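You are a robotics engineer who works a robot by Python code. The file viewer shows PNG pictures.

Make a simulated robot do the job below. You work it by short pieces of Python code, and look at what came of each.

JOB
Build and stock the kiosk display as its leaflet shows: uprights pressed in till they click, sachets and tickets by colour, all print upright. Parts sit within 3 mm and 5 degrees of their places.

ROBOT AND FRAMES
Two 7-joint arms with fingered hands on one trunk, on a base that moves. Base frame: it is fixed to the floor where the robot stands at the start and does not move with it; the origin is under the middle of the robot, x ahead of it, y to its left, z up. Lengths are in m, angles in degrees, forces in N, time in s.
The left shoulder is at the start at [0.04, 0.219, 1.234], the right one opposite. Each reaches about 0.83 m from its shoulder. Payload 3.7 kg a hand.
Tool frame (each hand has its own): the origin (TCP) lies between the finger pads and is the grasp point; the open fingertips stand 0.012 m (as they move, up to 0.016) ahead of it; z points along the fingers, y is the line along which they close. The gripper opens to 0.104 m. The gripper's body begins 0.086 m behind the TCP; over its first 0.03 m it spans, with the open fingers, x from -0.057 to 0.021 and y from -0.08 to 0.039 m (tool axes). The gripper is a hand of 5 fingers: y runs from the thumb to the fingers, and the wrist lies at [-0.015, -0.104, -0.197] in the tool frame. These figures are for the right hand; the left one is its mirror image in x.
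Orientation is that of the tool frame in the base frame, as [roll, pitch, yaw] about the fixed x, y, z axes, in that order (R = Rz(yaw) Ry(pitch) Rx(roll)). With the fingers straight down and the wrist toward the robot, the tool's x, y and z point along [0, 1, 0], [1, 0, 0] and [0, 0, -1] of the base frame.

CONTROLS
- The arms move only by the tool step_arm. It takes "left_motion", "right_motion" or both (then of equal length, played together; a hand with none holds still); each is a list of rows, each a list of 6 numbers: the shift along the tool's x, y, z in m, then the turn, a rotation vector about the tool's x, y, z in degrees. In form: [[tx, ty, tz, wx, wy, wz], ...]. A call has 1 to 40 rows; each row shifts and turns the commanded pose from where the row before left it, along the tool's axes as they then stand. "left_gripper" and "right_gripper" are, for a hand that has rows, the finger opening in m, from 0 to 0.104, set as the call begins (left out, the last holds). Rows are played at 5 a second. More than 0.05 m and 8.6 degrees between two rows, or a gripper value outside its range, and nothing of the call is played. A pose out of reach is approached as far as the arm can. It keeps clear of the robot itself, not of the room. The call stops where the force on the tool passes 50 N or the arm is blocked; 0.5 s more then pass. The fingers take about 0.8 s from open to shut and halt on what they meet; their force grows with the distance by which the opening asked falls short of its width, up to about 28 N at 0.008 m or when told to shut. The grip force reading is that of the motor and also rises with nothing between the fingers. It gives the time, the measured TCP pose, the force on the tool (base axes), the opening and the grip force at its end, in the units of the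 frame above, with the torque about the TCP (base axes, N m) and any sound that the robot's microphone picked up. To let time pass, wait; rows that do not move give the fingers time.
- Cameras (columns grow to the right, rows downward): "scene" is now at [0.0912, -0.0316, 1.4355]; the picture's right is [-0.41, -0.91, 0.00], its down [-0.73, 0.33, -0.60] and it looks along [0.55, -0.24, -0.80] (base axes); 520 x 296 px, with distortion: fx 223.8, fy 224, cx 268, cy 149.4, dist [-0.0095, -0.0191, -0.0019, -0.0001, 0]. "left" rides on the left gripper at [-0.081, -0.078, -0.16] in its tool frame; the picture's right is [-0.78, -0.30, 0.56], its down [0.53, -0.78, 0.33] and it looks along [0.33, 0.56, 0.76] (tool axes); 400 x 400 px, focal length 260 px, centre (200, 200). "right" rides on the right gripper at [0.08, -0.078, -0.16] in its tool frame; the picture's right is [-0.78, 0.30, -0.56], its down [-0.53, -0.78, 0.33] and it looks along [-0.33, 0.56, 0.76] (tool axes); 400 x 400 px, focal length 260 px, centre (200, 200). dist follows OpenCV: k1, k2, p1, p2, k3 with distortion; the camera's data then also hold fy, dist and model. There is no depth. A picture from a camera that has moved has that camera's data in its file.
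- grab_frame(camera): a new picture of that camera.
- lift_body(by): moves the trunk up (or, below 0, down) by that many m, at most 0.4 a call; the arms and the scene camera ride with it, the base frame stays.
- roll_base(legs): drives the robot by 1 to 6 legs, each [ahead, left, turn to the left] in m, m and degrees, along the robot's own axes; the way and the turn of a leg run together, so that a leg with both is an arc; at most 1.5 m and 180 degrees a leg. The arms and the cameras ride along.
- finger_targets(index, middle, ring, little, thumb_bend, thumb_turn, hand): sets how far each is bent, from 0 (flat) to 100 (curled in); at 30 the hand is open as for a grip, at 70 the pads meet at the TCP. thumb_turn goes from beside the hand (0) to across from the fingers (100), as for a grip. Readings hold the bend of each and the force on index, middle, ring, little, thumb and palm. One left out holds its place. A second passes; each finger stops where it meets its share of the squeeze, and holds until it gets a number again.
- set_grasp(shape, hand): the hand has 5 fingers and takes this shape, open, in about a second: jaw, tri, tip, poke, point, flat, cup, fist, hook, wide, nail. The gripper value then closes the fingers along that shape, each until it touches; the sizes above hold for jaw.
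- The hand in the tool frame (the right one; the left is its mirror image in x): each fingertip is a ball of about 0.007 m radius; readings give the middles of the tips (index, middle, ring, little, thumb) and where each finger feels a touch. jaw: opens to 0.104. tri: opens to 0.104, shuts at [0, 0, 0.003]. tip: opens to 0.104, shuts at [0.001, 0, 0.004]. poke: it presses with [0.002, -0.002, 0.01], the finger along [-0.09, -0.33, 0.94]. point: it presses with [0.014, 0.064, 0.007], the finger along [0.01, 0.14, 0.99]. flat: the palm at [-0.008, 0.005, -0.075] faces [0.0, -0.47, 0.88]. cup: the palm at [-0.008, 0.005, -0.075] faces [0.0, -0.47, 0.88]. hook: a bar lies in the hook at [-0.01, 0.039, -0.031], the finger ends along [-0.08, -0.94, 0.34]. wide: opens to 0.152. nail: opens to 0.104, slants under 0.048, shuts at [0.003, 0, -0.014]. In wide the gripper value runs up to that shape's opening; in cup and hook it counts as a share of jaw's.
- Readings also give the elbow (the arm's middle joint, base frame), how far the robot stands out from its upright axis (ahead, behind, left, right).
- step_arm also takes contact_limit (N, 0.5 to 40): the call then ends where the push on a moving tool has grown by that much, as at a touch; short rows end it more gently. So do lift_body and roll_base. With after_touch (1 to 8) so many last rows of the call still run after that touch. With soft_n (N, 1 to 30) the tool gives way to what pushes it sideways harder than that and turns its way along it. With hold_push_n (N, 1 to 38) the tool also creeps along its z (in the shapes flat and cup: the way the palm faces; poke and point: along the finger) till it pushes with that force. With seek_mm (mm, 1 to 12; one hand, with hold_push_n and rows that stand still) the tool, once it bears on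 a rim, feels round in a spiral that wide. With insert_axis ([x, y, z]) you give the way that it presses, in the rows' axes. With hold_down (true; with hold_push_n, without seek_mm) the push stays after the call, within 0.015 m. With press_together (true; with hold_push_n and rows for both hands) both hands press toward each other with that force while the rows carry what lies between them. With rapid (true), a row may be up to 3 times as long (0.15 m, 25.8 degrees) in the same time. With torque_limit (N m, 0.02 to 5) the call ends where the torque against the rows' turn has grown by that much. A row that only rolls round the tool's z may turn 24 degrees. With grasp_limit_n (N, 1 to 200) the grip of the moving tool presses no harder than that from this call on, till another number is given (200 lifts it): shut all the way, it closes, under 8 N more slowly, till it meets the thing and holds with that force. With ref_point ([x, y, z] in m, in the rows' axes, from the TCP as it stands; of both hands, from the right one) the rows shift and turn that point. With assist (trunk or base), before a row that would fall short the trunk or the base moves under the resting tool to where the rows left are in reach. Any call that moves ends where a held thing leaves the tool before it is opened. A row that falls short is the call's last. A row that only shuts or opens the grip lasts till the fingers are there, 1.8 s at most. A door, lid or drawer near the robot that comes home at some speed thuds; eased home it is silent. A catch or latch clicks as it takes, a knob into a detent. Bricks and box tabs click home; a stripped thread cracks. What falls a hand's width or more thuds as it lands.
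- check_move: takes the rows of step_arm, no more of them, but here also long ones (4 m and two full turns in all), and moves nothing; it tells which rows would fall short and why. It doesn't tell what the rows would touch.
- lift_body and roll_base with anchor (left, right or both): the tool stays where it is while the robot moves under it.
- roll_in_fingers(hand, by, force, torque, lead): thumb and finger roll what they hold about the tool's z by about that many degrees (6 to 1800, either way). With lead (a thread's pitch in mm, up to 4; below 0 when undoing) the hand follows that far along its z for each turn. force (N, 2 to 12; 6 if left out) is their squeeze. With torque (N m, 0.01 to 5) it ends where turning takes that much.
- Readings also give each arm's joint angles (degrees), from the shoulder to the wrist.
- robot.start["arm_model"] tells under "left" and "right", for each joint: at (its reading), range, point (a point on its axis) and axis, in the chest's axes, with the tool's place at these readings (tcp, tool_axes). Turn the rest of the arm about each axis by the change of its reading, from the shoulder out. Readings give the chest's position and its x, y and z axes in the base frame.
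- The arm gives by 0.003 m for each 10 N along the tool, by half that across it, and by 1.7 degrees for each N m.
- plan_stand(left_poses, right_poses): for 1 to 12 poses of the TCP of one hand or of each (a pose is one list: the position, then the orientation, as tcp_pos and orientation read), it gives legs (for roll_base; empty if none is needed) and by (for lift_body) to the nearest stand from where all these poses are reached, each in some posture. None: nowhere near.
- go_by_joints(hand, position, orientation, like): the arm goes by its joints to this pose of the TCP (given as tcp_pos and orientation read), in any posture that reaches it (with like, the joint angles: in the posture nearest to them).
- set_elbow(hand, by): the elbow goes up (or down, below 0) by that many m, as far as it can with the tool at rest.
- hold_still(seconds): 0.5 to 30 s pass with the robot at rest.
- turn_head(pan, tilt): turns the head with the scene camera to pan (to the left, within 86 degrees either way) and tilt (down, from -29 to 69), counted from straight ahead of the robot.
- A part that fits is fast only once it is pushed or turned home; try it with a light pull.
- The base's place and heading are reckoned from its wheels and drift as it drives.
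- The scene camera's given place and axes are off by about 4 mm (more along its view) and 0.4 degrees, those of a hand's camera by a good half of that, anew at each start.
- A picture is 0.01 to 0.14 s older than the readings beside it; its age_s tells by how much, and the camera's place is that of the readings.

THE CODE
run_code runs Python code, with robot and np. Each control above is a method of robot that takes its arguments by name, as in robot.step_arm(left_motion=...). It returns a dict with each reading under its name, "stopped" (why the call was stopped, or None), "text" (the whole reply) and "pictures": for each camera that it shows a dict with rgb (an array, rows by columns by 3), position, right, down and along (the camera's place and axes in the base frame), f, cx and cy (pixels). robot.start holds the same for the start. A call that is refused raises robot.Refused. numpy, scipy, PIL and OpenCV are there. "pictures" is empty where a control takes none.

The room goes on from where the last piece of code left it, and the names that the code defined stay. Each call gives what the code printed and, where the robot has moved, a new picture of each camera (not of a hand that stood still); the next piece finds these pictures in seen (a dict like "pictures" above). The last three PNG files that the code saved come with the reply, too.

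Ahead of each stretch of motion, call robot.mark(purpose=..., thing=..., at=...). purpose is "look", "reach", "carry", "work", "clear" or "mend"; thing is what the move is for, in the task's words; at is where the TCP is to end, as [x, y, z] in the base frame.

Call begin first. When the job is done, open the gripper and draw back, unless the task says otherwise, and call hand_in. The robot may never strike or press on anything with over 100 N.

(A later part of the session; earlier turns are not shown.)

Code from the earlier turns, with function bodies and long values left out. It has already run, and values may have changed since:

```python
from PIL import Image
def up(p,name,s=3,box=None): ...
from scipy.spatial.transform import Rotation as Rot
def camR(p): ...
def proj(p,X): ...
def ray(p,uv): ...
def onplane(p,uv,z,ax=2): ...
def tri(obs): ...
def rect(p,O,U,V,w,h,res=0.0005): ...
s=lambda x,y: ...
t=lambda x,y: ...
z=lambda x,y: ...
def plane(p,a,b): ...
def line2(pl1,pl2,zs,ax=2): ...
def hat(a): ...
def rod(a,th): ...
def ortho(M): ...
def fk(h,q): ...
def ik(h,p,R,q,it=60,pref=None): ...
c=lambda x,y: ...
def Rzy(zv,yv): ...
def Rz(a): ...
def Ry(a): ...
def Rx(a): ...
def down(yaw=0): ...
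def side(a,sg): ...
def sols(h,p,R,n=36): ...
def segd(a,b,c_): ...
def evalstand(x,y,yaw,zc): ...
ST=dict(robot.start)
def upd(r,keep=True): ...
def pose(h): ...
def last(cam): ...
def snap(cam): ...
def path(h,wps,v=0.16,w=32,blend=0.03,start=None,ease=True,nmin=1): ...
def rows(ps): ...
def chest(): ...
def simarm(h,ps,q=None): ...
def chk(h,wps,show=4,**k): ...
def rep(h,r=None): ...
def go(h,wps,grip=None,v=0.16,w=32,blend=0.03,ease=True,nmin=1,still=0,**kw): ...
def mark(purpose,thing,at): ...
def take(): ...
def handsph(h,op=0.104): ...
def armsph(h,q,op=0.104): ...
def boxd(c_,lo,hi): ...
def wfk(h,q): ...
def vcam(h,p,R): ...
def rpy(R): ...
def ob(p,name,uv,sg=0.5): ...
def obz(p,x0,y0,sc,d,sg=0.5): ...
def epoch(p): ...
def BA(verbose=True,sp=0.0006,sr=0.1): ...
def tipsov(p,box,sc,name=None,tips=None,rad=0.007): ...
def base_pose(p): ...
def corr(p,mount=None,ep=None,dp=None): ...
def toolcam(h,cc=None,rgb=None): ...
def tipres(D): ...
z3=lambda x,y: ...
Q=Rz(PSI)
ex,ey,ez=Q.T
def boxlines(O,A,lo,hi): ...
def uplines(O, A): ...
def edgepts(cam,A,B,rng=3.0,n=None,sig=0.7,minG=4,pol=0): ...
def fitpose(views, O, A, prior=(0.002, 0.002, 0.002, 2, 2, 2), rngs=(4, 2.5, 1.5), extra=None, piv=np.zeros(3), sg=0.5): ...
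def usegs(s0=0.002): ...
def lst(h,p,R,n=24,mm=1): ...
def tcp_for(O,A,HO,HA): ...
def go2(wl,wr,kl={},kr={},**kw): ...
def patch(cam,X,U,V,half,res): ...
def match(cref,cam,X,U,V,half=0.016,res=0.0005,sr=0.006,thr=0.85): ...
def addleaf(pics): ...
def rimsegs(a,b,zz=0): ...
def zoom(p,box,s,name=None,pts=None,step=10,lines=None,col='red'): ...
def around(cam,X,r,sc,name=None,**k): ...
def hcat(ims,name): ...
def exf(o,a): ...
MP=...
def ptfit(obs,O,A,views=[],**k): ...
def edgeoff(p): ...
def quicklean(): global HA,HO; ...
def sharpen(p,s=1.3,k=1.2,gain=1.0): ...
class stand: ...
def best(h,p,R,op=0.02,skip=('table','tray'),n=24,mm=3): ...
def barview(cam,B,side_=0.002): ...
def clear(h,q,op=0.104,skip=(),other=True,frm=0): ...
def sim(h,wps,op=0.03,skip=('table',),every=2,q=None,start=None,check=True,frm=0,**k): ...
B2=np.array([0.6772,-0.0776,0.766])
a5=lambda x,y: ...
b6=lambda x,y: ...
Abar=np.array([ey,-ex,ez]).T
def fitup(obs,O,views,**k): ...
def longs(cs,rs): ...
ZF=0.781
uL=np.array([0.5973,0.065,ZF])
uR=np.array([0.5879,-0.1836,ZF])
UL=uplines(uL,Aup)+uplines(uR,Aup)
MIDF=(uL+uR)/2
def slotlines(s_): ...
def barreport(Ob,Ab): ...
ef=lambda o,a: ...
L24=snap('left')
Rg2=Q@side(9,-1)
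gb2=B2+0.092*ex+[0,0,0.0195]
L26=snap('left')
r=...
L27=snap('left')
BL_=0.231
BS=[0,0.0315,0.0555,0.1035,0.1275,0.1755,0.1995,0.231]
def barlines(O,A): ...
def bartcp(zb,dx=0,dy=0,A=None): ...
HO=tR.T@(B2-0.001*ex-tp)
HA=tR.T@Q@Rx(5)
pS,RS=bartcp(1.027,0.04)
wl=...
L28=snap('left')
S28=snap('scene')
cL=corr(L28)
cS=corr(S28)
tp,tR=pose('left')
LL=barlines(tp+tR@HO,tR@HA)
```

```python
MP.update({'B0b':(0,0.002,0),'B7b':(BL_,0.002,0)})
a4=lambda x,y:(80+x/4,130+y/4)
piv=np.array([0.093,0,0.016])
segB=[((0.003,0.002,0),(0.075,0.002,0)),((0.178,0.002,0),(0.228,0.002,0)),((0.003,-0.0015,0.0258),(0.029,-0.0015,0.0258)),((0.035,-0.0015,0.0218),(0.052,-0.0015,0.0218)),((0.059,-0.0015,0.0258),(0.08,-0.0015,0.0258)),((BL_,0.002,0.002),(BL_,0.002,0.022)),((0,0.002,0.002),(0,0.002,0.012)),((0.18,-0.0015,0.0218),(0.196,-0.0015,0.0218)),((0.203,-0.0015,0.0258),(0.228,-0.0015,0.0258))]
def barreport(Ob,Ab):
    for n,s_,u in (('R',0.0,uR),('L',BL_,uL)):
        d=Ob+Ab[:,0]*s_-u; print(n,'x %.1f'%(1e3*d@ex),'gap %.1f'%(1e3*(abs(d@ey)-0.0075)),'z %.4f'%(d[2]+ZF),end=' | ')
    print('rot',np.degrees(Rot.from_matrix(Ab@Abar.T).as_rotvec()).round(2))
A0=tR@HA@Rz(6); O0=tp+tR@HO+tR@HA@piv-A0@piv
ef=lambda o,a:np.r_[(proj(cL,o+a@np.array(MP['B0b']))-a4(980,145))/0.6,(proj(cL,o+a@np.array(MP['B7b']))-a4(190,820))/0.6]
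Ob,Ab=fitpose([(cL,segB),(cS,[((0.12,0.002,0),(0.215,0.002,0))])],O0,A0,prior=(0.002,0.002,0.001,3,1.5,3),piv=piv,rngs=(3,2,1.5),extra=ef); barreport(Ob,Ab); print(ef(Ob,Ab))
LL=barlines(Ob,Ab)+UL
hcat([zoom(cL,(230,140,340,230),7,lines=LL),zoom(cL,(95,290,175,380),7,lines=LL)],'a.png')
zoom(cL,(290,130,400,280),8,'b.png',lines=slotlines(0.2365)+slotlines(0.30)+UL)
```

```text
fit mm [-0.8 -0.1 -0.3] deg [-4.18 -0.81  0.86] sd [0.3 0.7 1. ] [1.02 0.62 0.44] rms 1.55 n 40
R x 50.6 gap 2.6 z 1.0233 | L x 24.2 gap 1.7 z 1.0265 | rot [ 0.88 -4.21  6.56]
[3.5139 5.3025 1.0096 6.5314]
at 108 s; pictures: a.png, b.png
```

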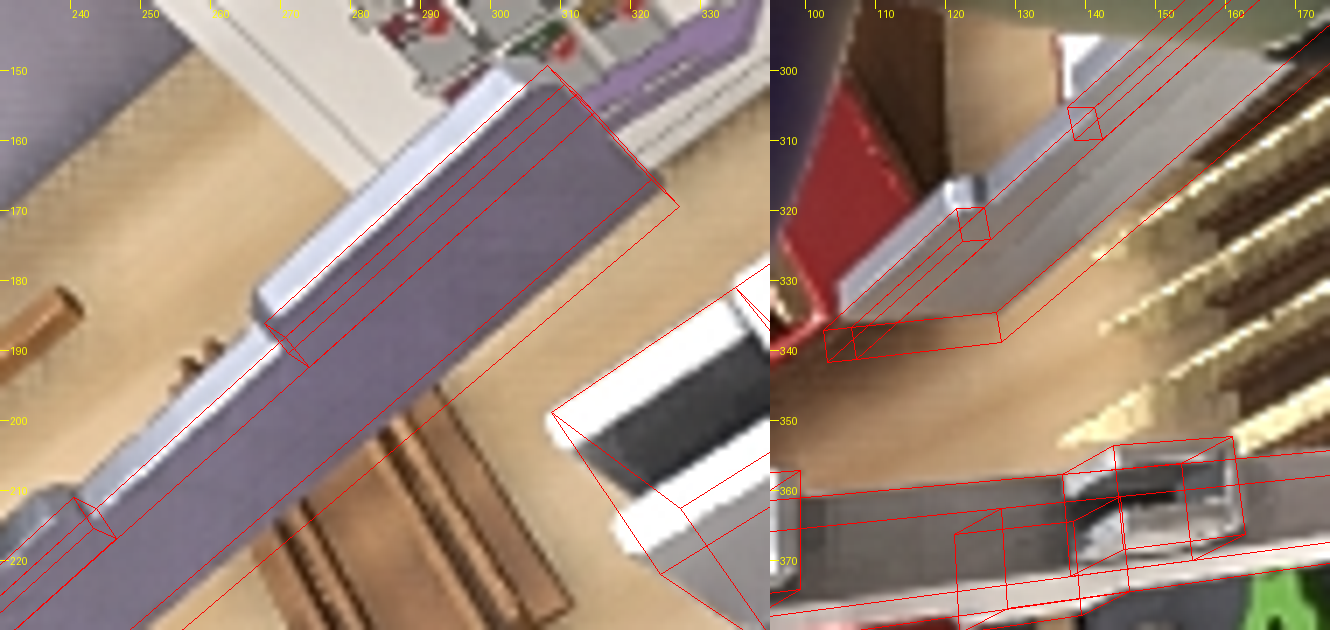

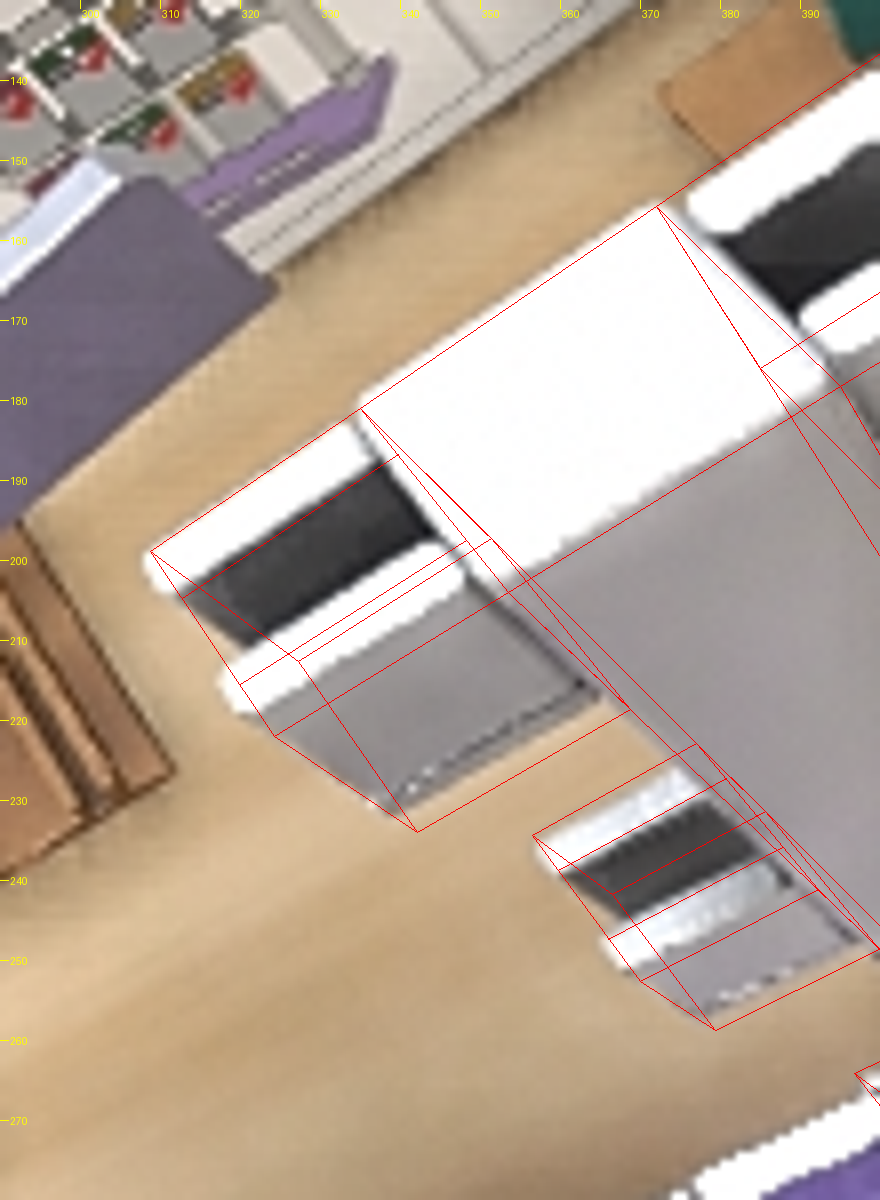

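```python
MP.update({'B1t':(0.0315,-0.0015,0.0258),'B7t':(BL_-0.0005,-0.0015,0.0258),'B6t':(0.200,-0.0015,0.0258)})
ob_={'B0b':(230+662/7,140+180/7),'B1t':(230+252/7,140+292/7),'B7b':(95+(1000-770)/7,290+312/7),'B7t':(95+(838-770)/7,290+280/7),'B6t':(95+(945-770)/7,290+177/7)}
ef=lambda o,a:np.concatenate([(proj(cL,o+a@np.array(MP[n]))-uv)/0.5 for n,uv in ob_.items()])
Ob,Ab=fitpose([],O0,A0,prior=(0.002,0.004,0.001,3,1.0,5),piv=piv,rngs=(3,),extra=ef); print(ef(Ob,Ab).round(1))
Ob,Ab=fitpose([(cL,segB),(cS,[((0.12,0.002,0),(0.215,0.002,0))])],Ob,Ab,prior=(0.002,0.002,0.001,3,1.0,3),piv=piv,rngs=(2,1.5),extra=ef); barreport(Ob,Ab); print(ef(Ob,Ab).round(1))
print('in hand',tR.T@(Ob+Ab@piv-tp), 'was',HO+HA@piv)
LL=barlines(Ob,Ab)
hcat([zoom(cL,(230,140,340,230),7,lines=LL),zoom(cL,(95,290,175,380),7,lines=LL)],'a.png')
zoom(cS,(130,100,280,200),8,'b.png',lines=LL+UL)
```

```text
fit mm [-1.4 -4.2 -0.1] deg [-1.5  -0.67  0.62] sd [0.3 0.5 0.7] [1.18 0.33 0.24] rms 1.34 n 16
[ 0.5  0.1 -0.9  0.1  0.2 -0.3 -2.8  2.8  2.8 -1.2]
fit mm [-0.1  0.3 -0.1] deg [ 0.49 -0.04 -0.  ] sd [0.3 0.5 0.7] [0.51 0.27 0.19] rms 0.70 n 79
R x 53.1 gap 2.1 z 1.0235 | L x 27.8 gap 2.1 z 1.0264 | rot [ 0.74 -1.04  6.32]
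[ 1.8  0.8 -0.1  0.5  0.4  0.5 -2.6  3.2  3.1 -0.8]
in hand [-0.0037  0.0027  0.0047] was [-0.0026 -0.0013  0.0044]
at 108 s; pictures: a.png, b.png
```

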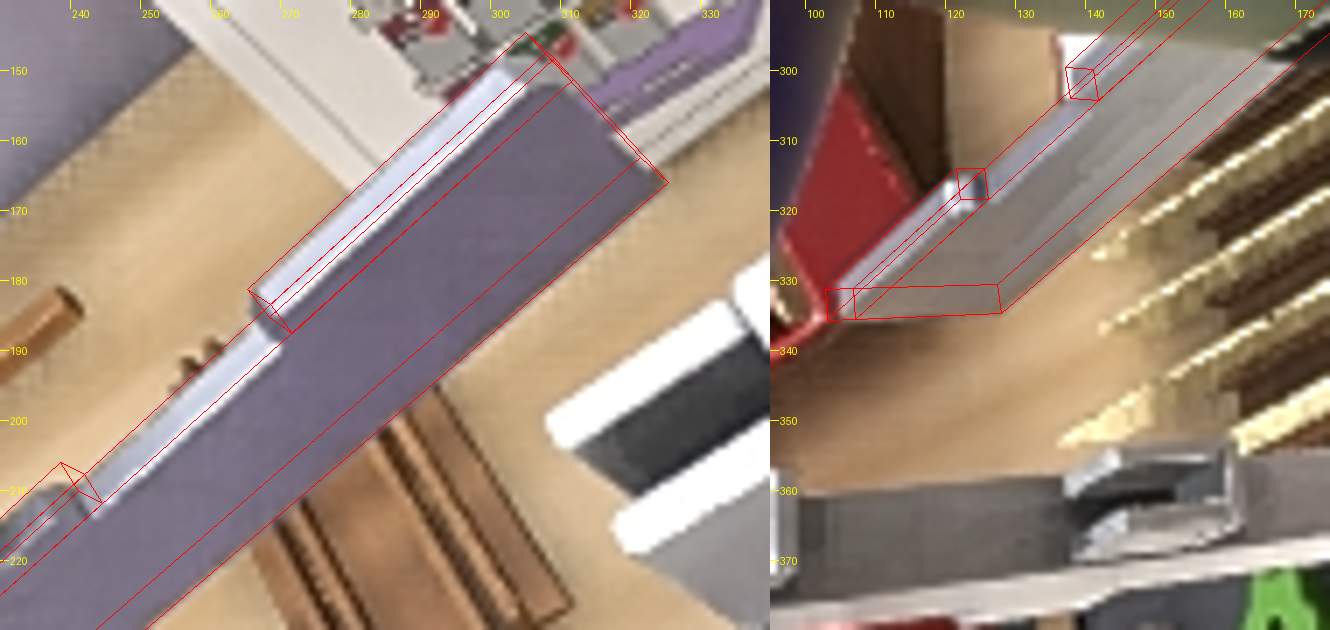

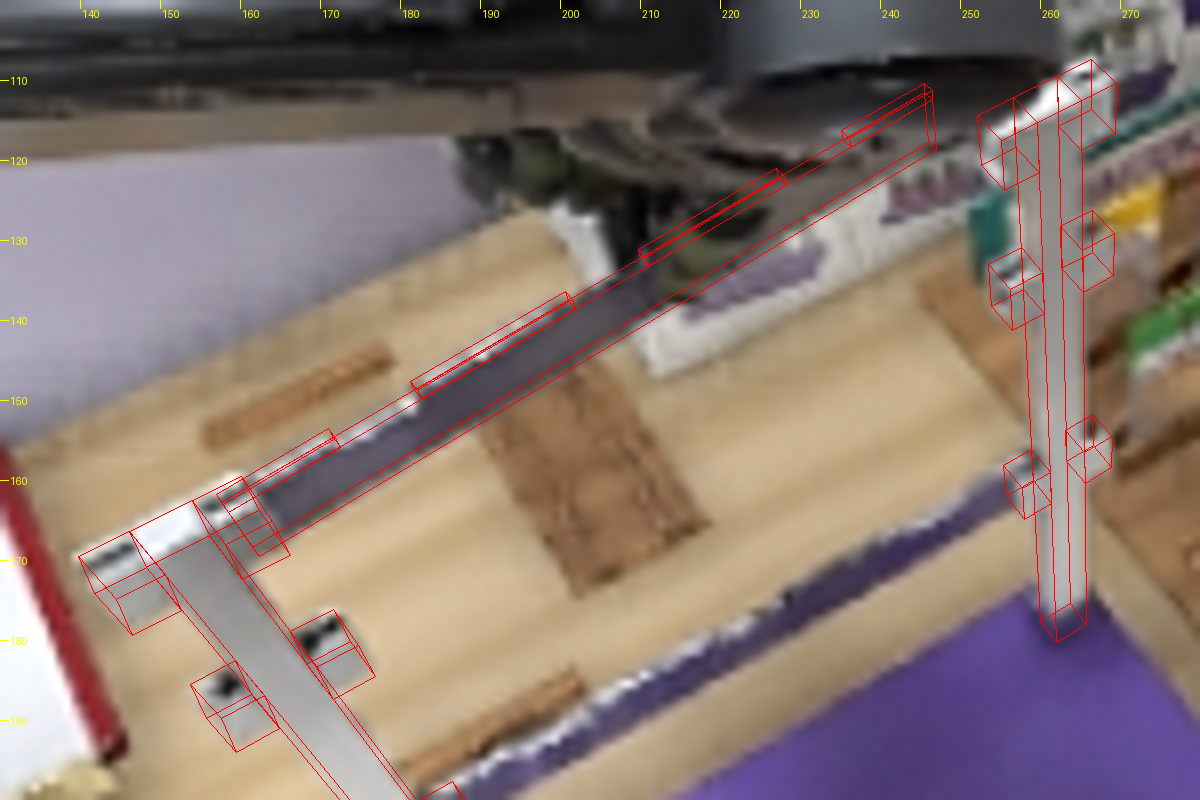

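```python
HO=tR.T@(Ob-tp); HA=tR.T@Ab
w1=bartcp(1.027,0.016); w2=bartcp(1.0245,0.0003)
mark('carry','upper bar',bartcp(1.0)[0])
go('left',[w1],v=0.06,w=12)
r=go('left',[bartcp(1.0255,0.0003)],v=0.025,contact_limit=4)
def barlook(prior=(0.001,0.002,0.0007,1,0.5,2)):
    global Ob,Ab,cL,cS,tp,tR,HO,HA
    p=snap('left');s_=snap('scene'); addleaf([p,s_]); BA(False,sp=0.0006,sr=0.08); cL=corr(p);cS=corr(s_); tp,tR=pose('left')
    Ob,Ab=fitpose([(cL,segB)],tp+tR@HO,tR@HA,prior=prior,piv=piv,rngs=(2.5,1.5)); barreport(Ob,Ab)
    LL=barlines(Ob,Ab)+slotlines(0.2365)
    a=np.hstack([zoom(cL,(285,135,345,190),11,lines=LL),zoom(cL,(95,305,155,360),11,lines=LL)]);b=np.hstack([zoom(cL,(285,135,345,190),11),zoom(cL,(95,305,155,360),11)])
    Image.fromarray(np.vstack([a,b])).save('a.png')
barlook()
hcat([around(cS,uL+[0,0,0.25],22,14,lines=barlines(Ob,Ab)),around(cS,uR+[0,0,0.25],22,14,lines=barlines(Ob,Ab))],'b.png')
```

```text
left t 109.3 stop: None p [0.6074, -0.0785, 1.0494] o [175.8, -8.5, 82.1] F [0.3, -0.4, -0.2] M [-0.02, 0.0, 0.03] w 0.0 g 28.2 ff [13.0, 13.2, 0.0, 0.0, 26.1, 0.1] 
   q [99.5, -0.1, -97.7, 104.0, 60.5, -100.3, 104.6] E [0.5947, 0.1974, 1.2893]
   >> left joints allow a turn about the tool's z of: [200.0, -80.0]
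left t 111.2 stop: None p [0.5891, -0.0777, 1.0444] o [175.8, -8.0, 81.7] F [0.0, -0.5, -0.8] M [-0.03, 0.0, 0.04] w 0.0003 g 27.7 ff [13.6, 12.2, 0.1, 0.0, 25.8, 0.0] 
   q [99.0, -0.9, -97.3, 106.8, 60.3, -101.9, 107.6] E [0.5936, 0.1937, 1.2796]
   >> left joints allow a turn about the tool's z of: [220.0, -80.0]
89 left 9; 90 scene 11; rms 0.3826485012478261
scene [-0.  -2.4  2.7] [ 0.37 -0.5  -0.3 ] sd [1.8 1.9 1.2] [0.13 0.12 0.08]
left [0.  1.  1.8] [-0.28  0.02 -0.07] sd [0.4 0.3 0.4] [0.05 0.06 0.06]
right [ 0.1  1.6 -1.3] [ 0.03  0.01 -0.13] sd [0.5 0.6 0.7] [0.1  0.09 0.06]
ep {0: array([ 0.0026,  0.0015, -0.0001])}
fit mm [-0.1 -1.  -0.1] deg [-0.74  0.23  0.05] sd [0.9 0.5 0.6] [0.97 0.38 0.29] rms 1.14 n 19
R x 1.0 gap 1.8 z 1.0239 | L x 1.1 gap 1.0 z 1.0223 | rot [-0.43 -0.68  0.03]
at 111 s; pictures: scene, left, a.png, b.png
```

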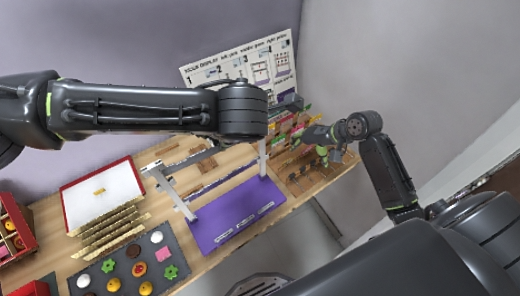

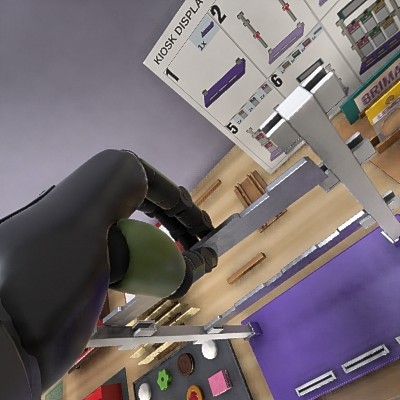

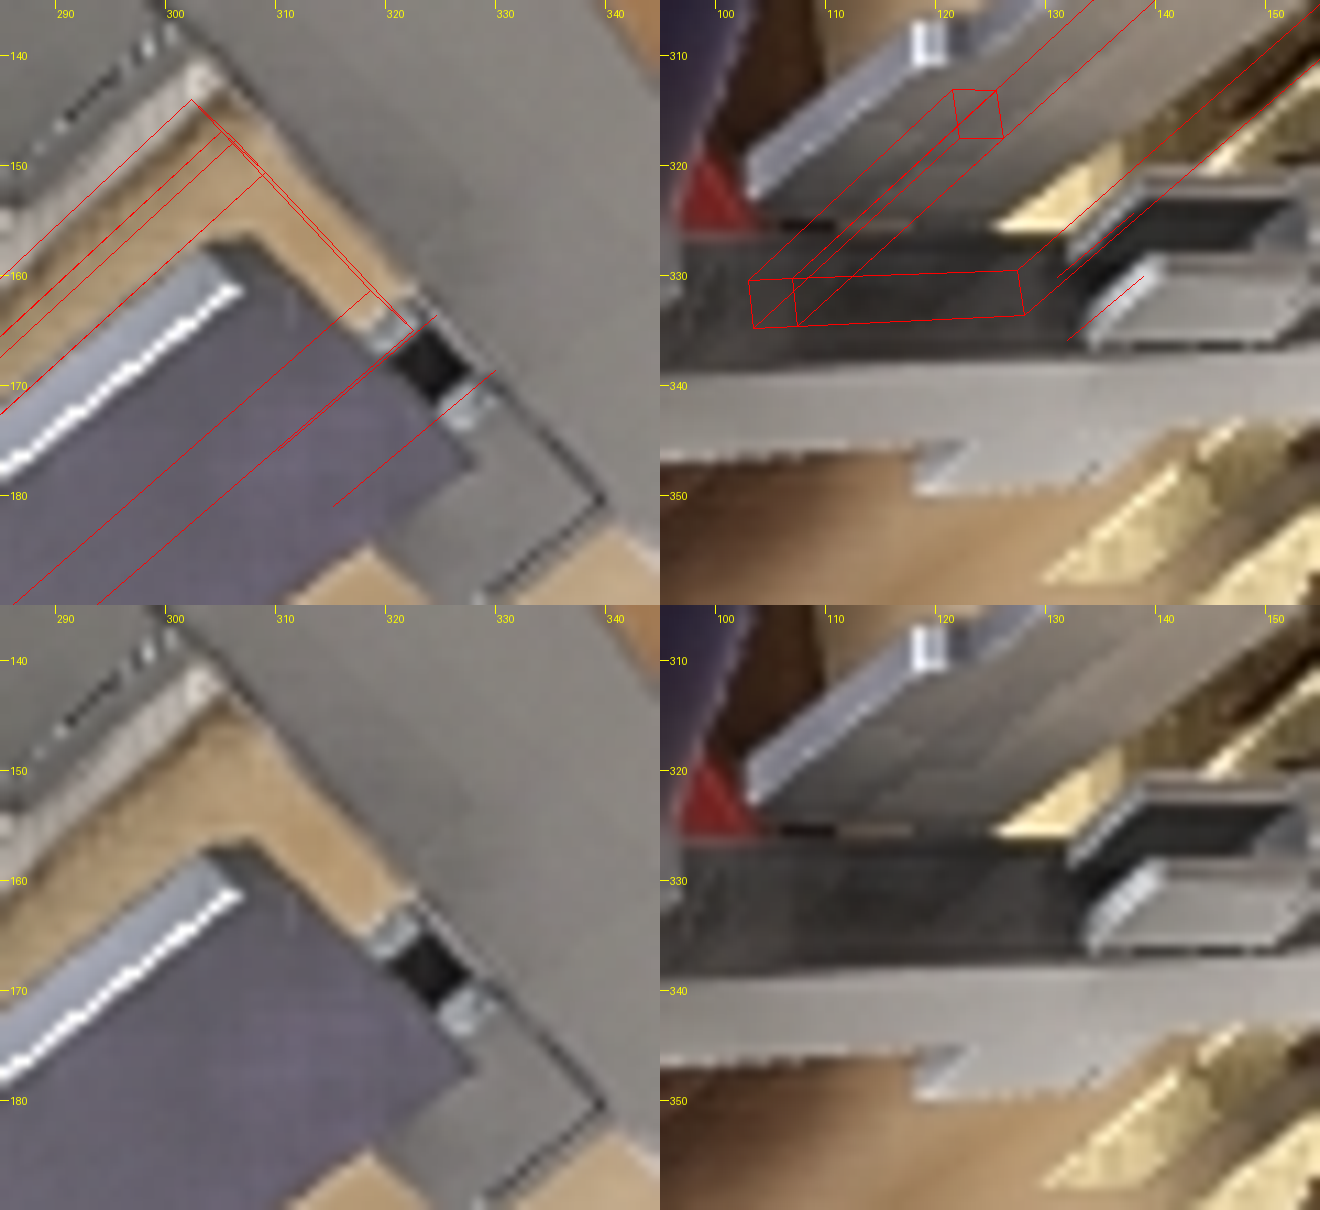

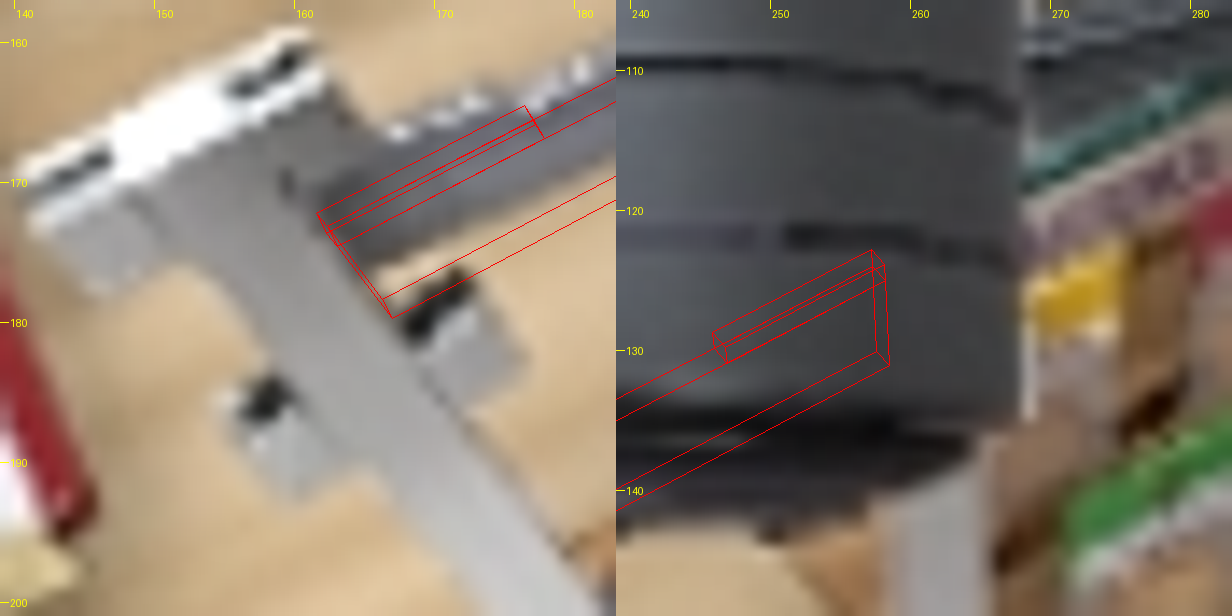

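```python
import inspect
pL=snap('left'); pS=snap('scene'); cL=corr(pL); cS=corr(pS)
zoom(cL,(0,0,400,400),3,'a.png',step=20)
zoom(cS,(150,40,390,220),5,'b.png',step=10)
print(pL['id'],pS['id'])
```

```text
91 92
at 111 s; pictures: a.png, b.png
```

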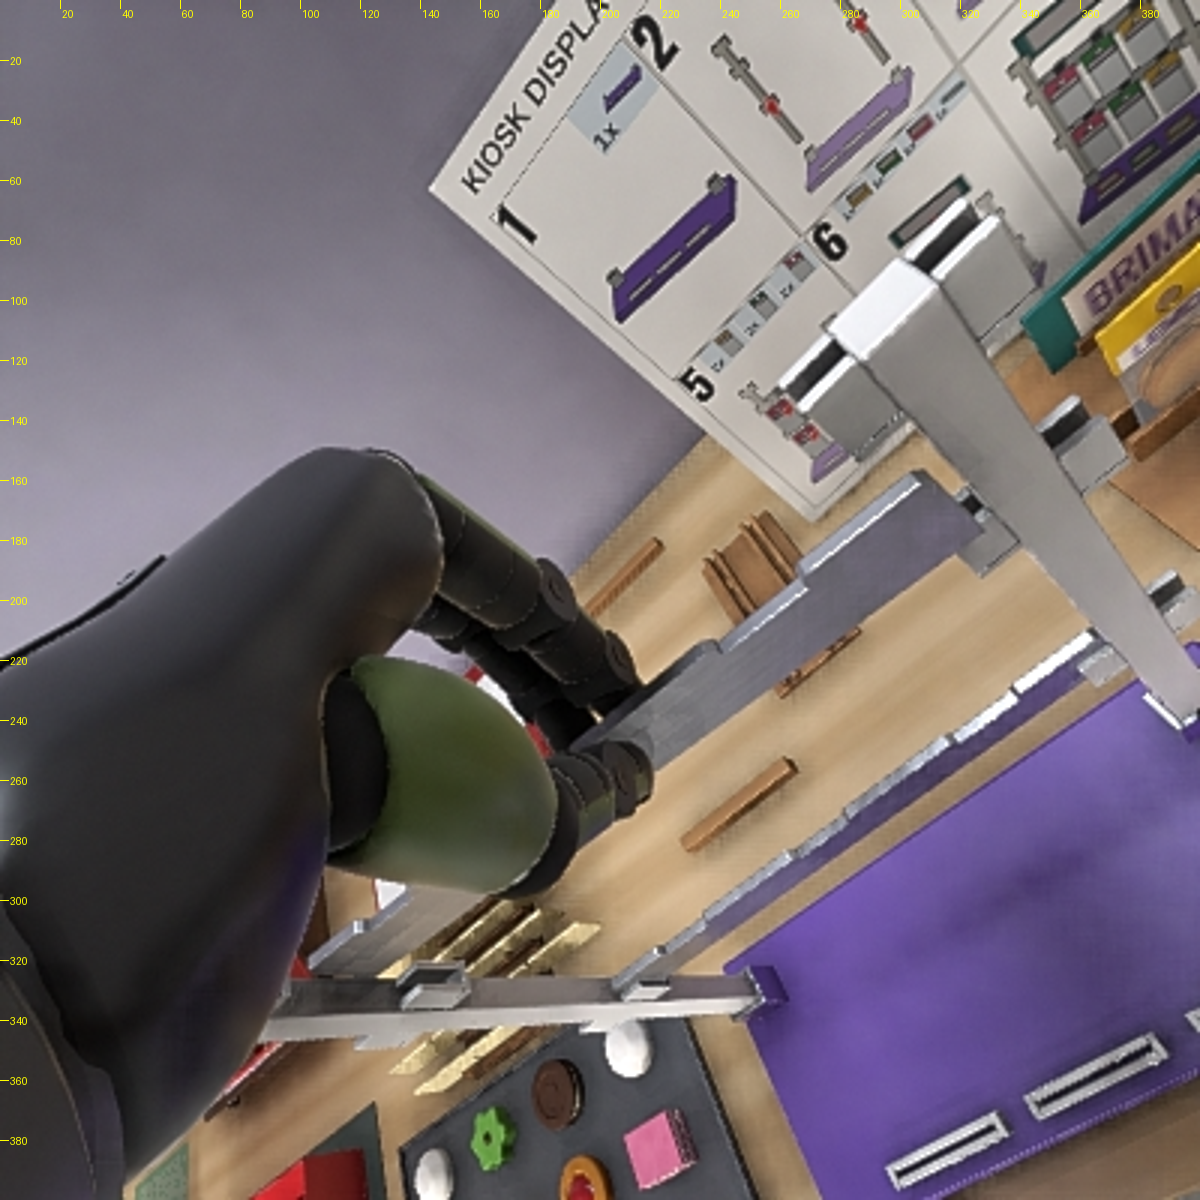

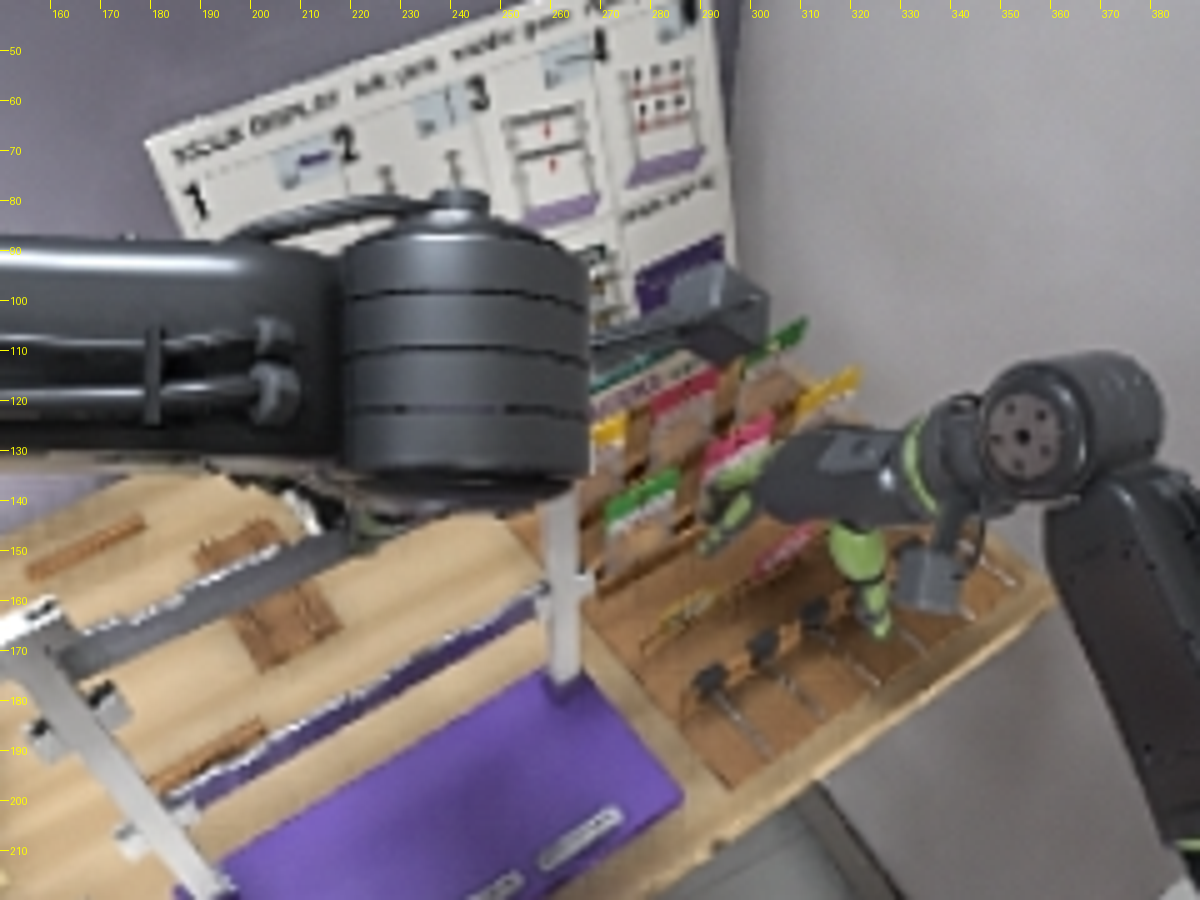

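```python
a=zoom(cL,(90,290,170,360),11,step=5,lines=slotlines(0.2365))
b=zoom(cL,(280,135,360,205),11,step=5,lines=slotlines(0.2365))
hcat([a,b]).save('a.png') if True else None
zoom(cS,(140,135,230,200),12,'b.png',step=5,lines=slotlines(0.2365))
```

```text
Traceback (most recent call last):
  File "code93", line 3, in <module>
    hcat([a,b]).save('a.png') if True else None
    ~~~~^^^^^^^
TypeError: hcat() missing 1 required positional argument: 'name'
at 111 s; pictures: none, as the robot has not moved
```

```python
hcat([a,b],'a.png')
zoom(cS,(140,135,230,200),12,'b.png',step=5,lines=slotlines(0.2365))
```

```text
at 111 s; pictures: a.png, b.png
```

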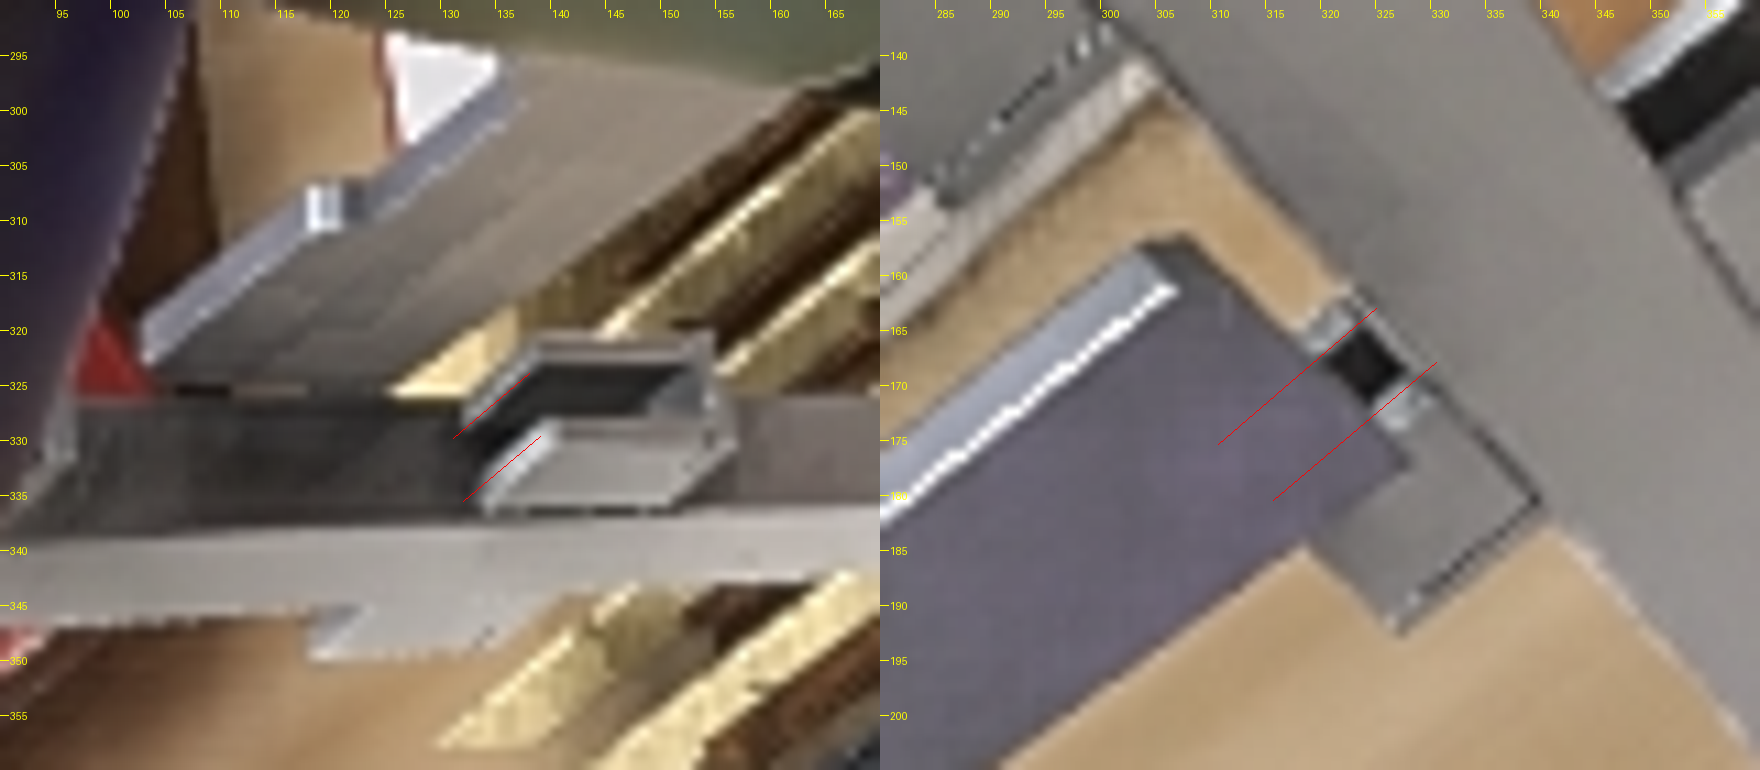

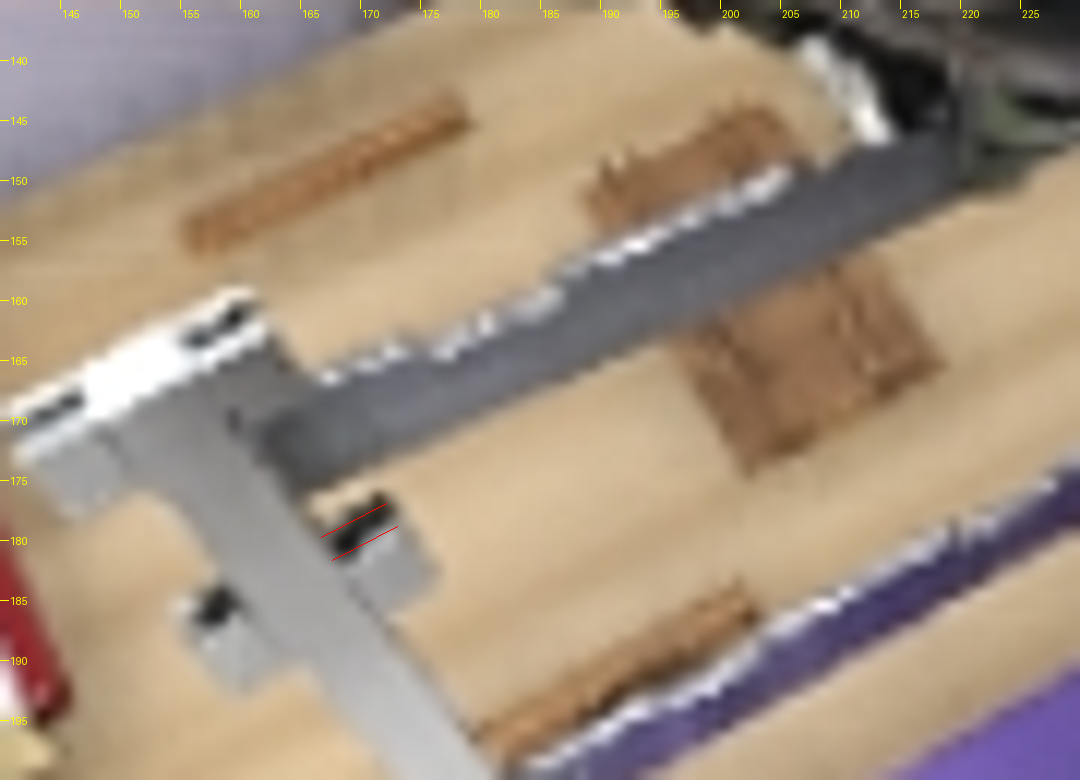

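```python
p,R=pose('left'); O0=p+R@HO; A0=R@HA
A1=Rz(-4)@A0; O1=O0+A0@piv-A1@piv
Ob,Ab=ptfit([(cL,{'B0b':(328.3,177.2),'B7b':(125.0,326.2),'B7t':(102.5,319.3),'B6t':(118,307)})],O1,A1)
segS=[((0.12,0.002,0),(0.222,0.002,0)),((0.13,-0.0015,0.0258),(0.172,-0.0015,0.0258))]
Ob,Ab=fitpose([(cL,segB),(cS,segS)],Ob,Ab,prior=(0.003,0.003,0.003,3,3,3),piv=piv,rngs=(2.5,1.5,1.2))
def barrep(O,A):
    for nm,x,U in (('R',0,uR),('L',BL_,uL)):
        for z in (0,0.026):
            X=O+A@np.array([x,0,z]); d=X-U; print(nm,z,'ex %.1f ey %.1f z %.4f'%(d@ex*1e3,d@ey*1e3,X[2]))
barrep(Ob,Ab)
a=zoom(cL,(90,230,220,360),7,step=10,lines=barlines(Ob,Ab))
b=zoom(cL,(210,135,340,265),7,step=10,lines=barlines(Ob,Ab))
hcat([a,b],'a.png')
zoom(cS,(140,135,230,200),12,'b.png',step=5,lines=barlines(Ob,Ab))
```

```text
fit mm [3.  2.6 4.4] deg [ 5.86  2.07 -1.63] sd [0.2 1.4 2.4] [1.88 1.16 0.67] rms 1.05 n 14
[-0.   0.   0.5 -0.1 -0.9  0.6  0.1 -0.7]
fit mm [-0.5 -1.1 -2.2] deg [-1.98 -1.35  0.79] sd [0.2 1.3 1.6] [0.85 0.68 0.55] rms 0.31 n 70
R 0 ex -10.7 ey 12.2 z 1.0271
R 0.026 ex -8.9 ey 12.4 z 1.0530
L 0 ex 9.0 ey -6.5 z 1.0234
L 0.026 ex 10.8 ey -6.2 z 1.0494
at 111 s; pictures: a.png, b.png
```

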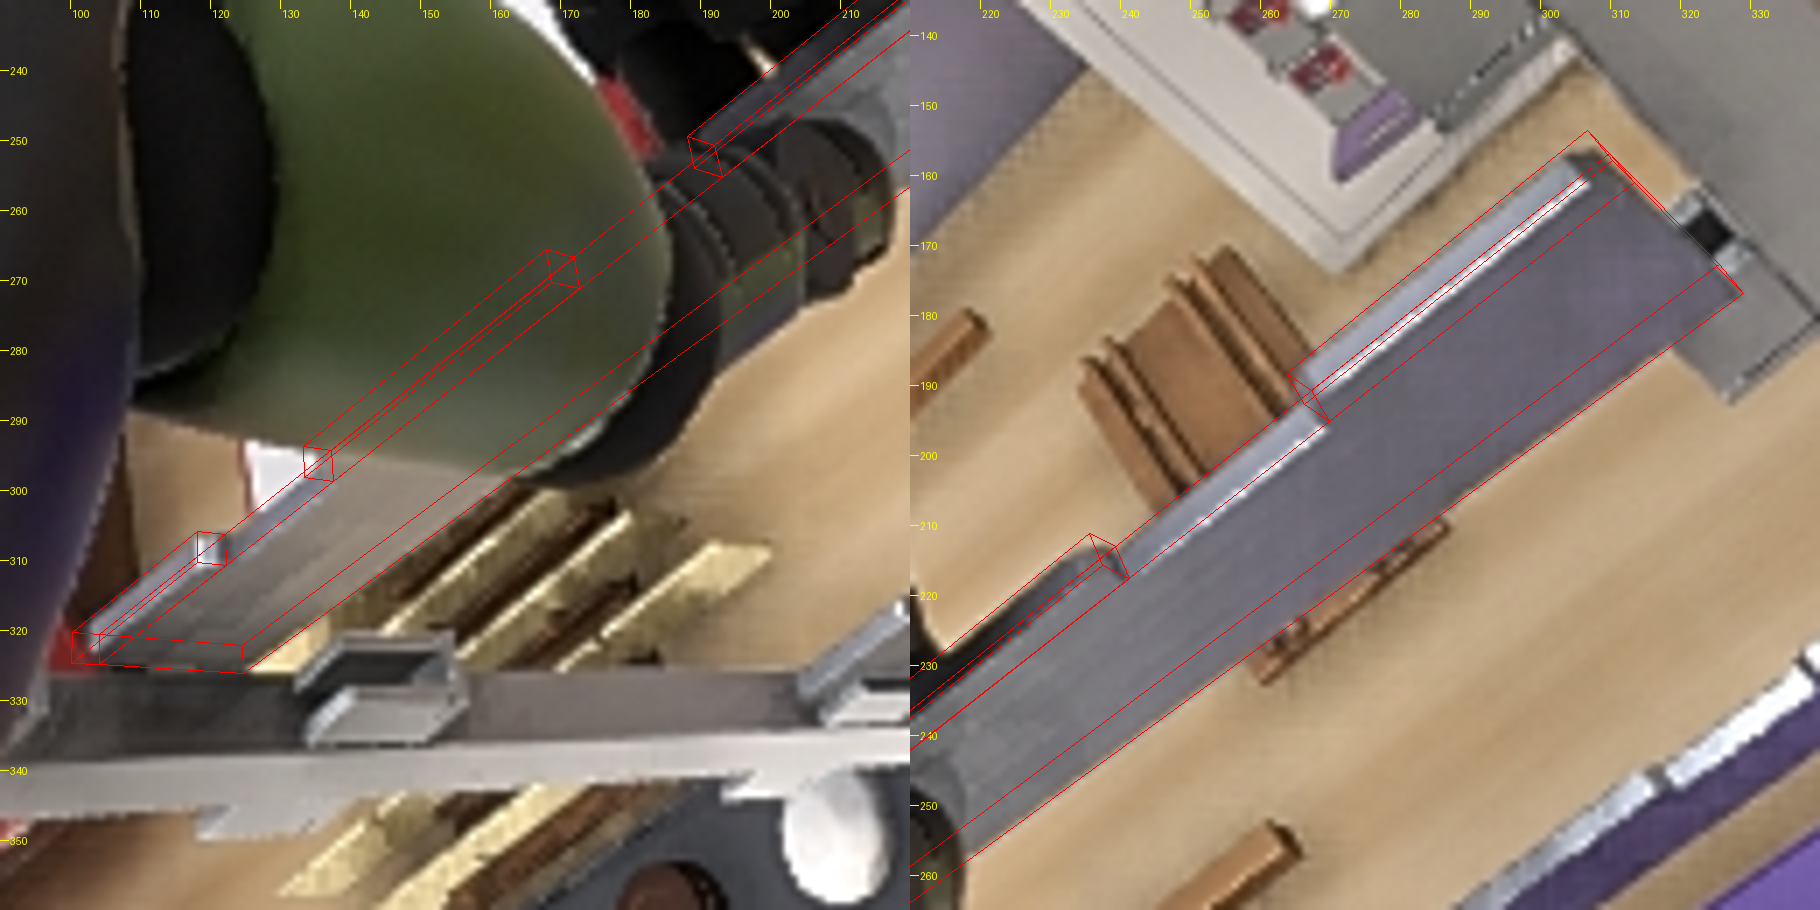

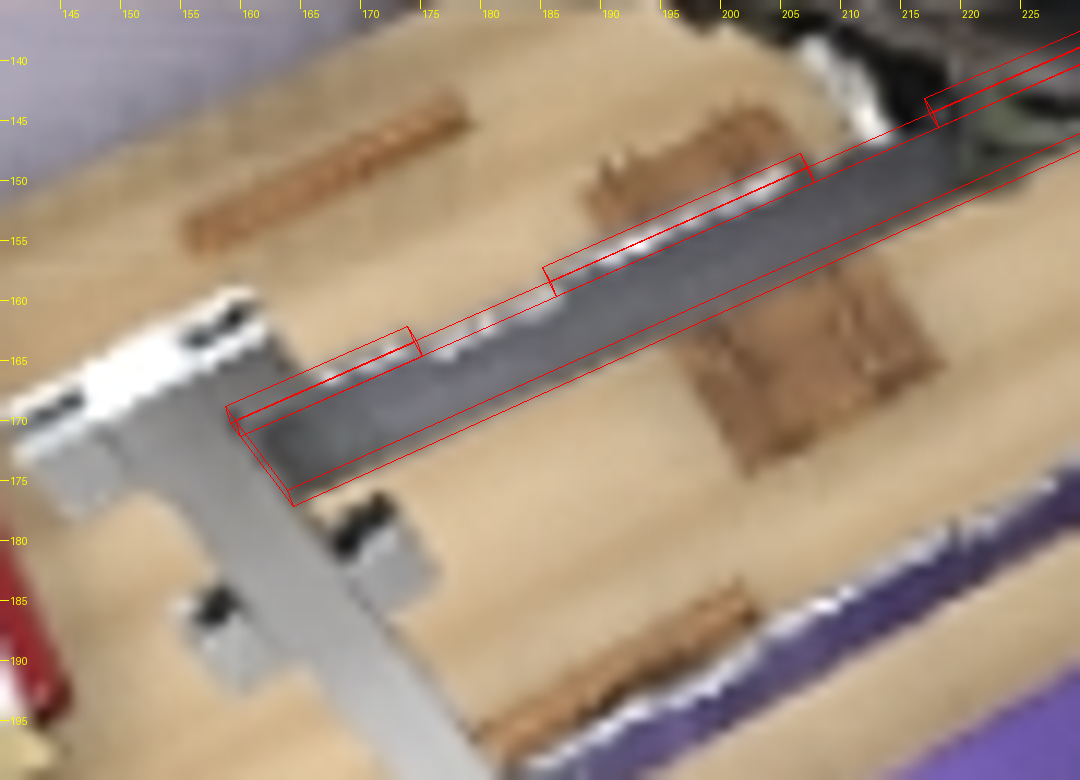

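```python
p,R=pose('left'); HO=R.T@(Ob-p); HA=R.T@Ab
tg=p-0.0028*ey
mark('mend','upper bar',tg)
r=go('left',[(tg,R)],v=0.02,nmin=2,contact_limit=4)
def blook():
    global cL,cS,Ob,Ab,HO,HA
    cL=corr(snap('left')); cS=corr(snap('scene'))
    p,R=pose('left'); Ob=p+R@HO; Ab=R@HA
    a=zoom(cL,(90,230,220,360),7,step=10,lines=barlines(Ob,Ab))
    b=zoom(cL,(230,135,360,265),7,step=10,lines=barlines(Ob,Ab))
    hcat([a,b],'a.png'); barrep(Ob,Ab)
blook()
```

```text
left t 112.1 stop: None p [0.5881, -0.0816, 1.0459] o [175.8, -8.0, 81.7] F [0.7, 0.5, -1.2] M [-0.01, 0.02, 0.0] w 0.0 g 28.3 ff [12.1, 13.0, 0.0, 0.0, 25.1, 0.0] 
   q [98.9, -1.4, -97.3, 106.2, 60.3, -101.9, 107.5] E [0.5891, 0.187, 1.2832]
   >> left joints allow a turn about the tool's z of: [210.0, -80.0]
R 0 ex -11.6 ey 8.2 z 1.0286
R 0.026 ex -9.8 ey 8.5 z 1.0545
L 0 ex 8.2 ey -10.4 z 1.0249
L 0.026 ex 10.0 ey -10.2 z 1.0509
at 112 s; pictures: scene, a.png
```

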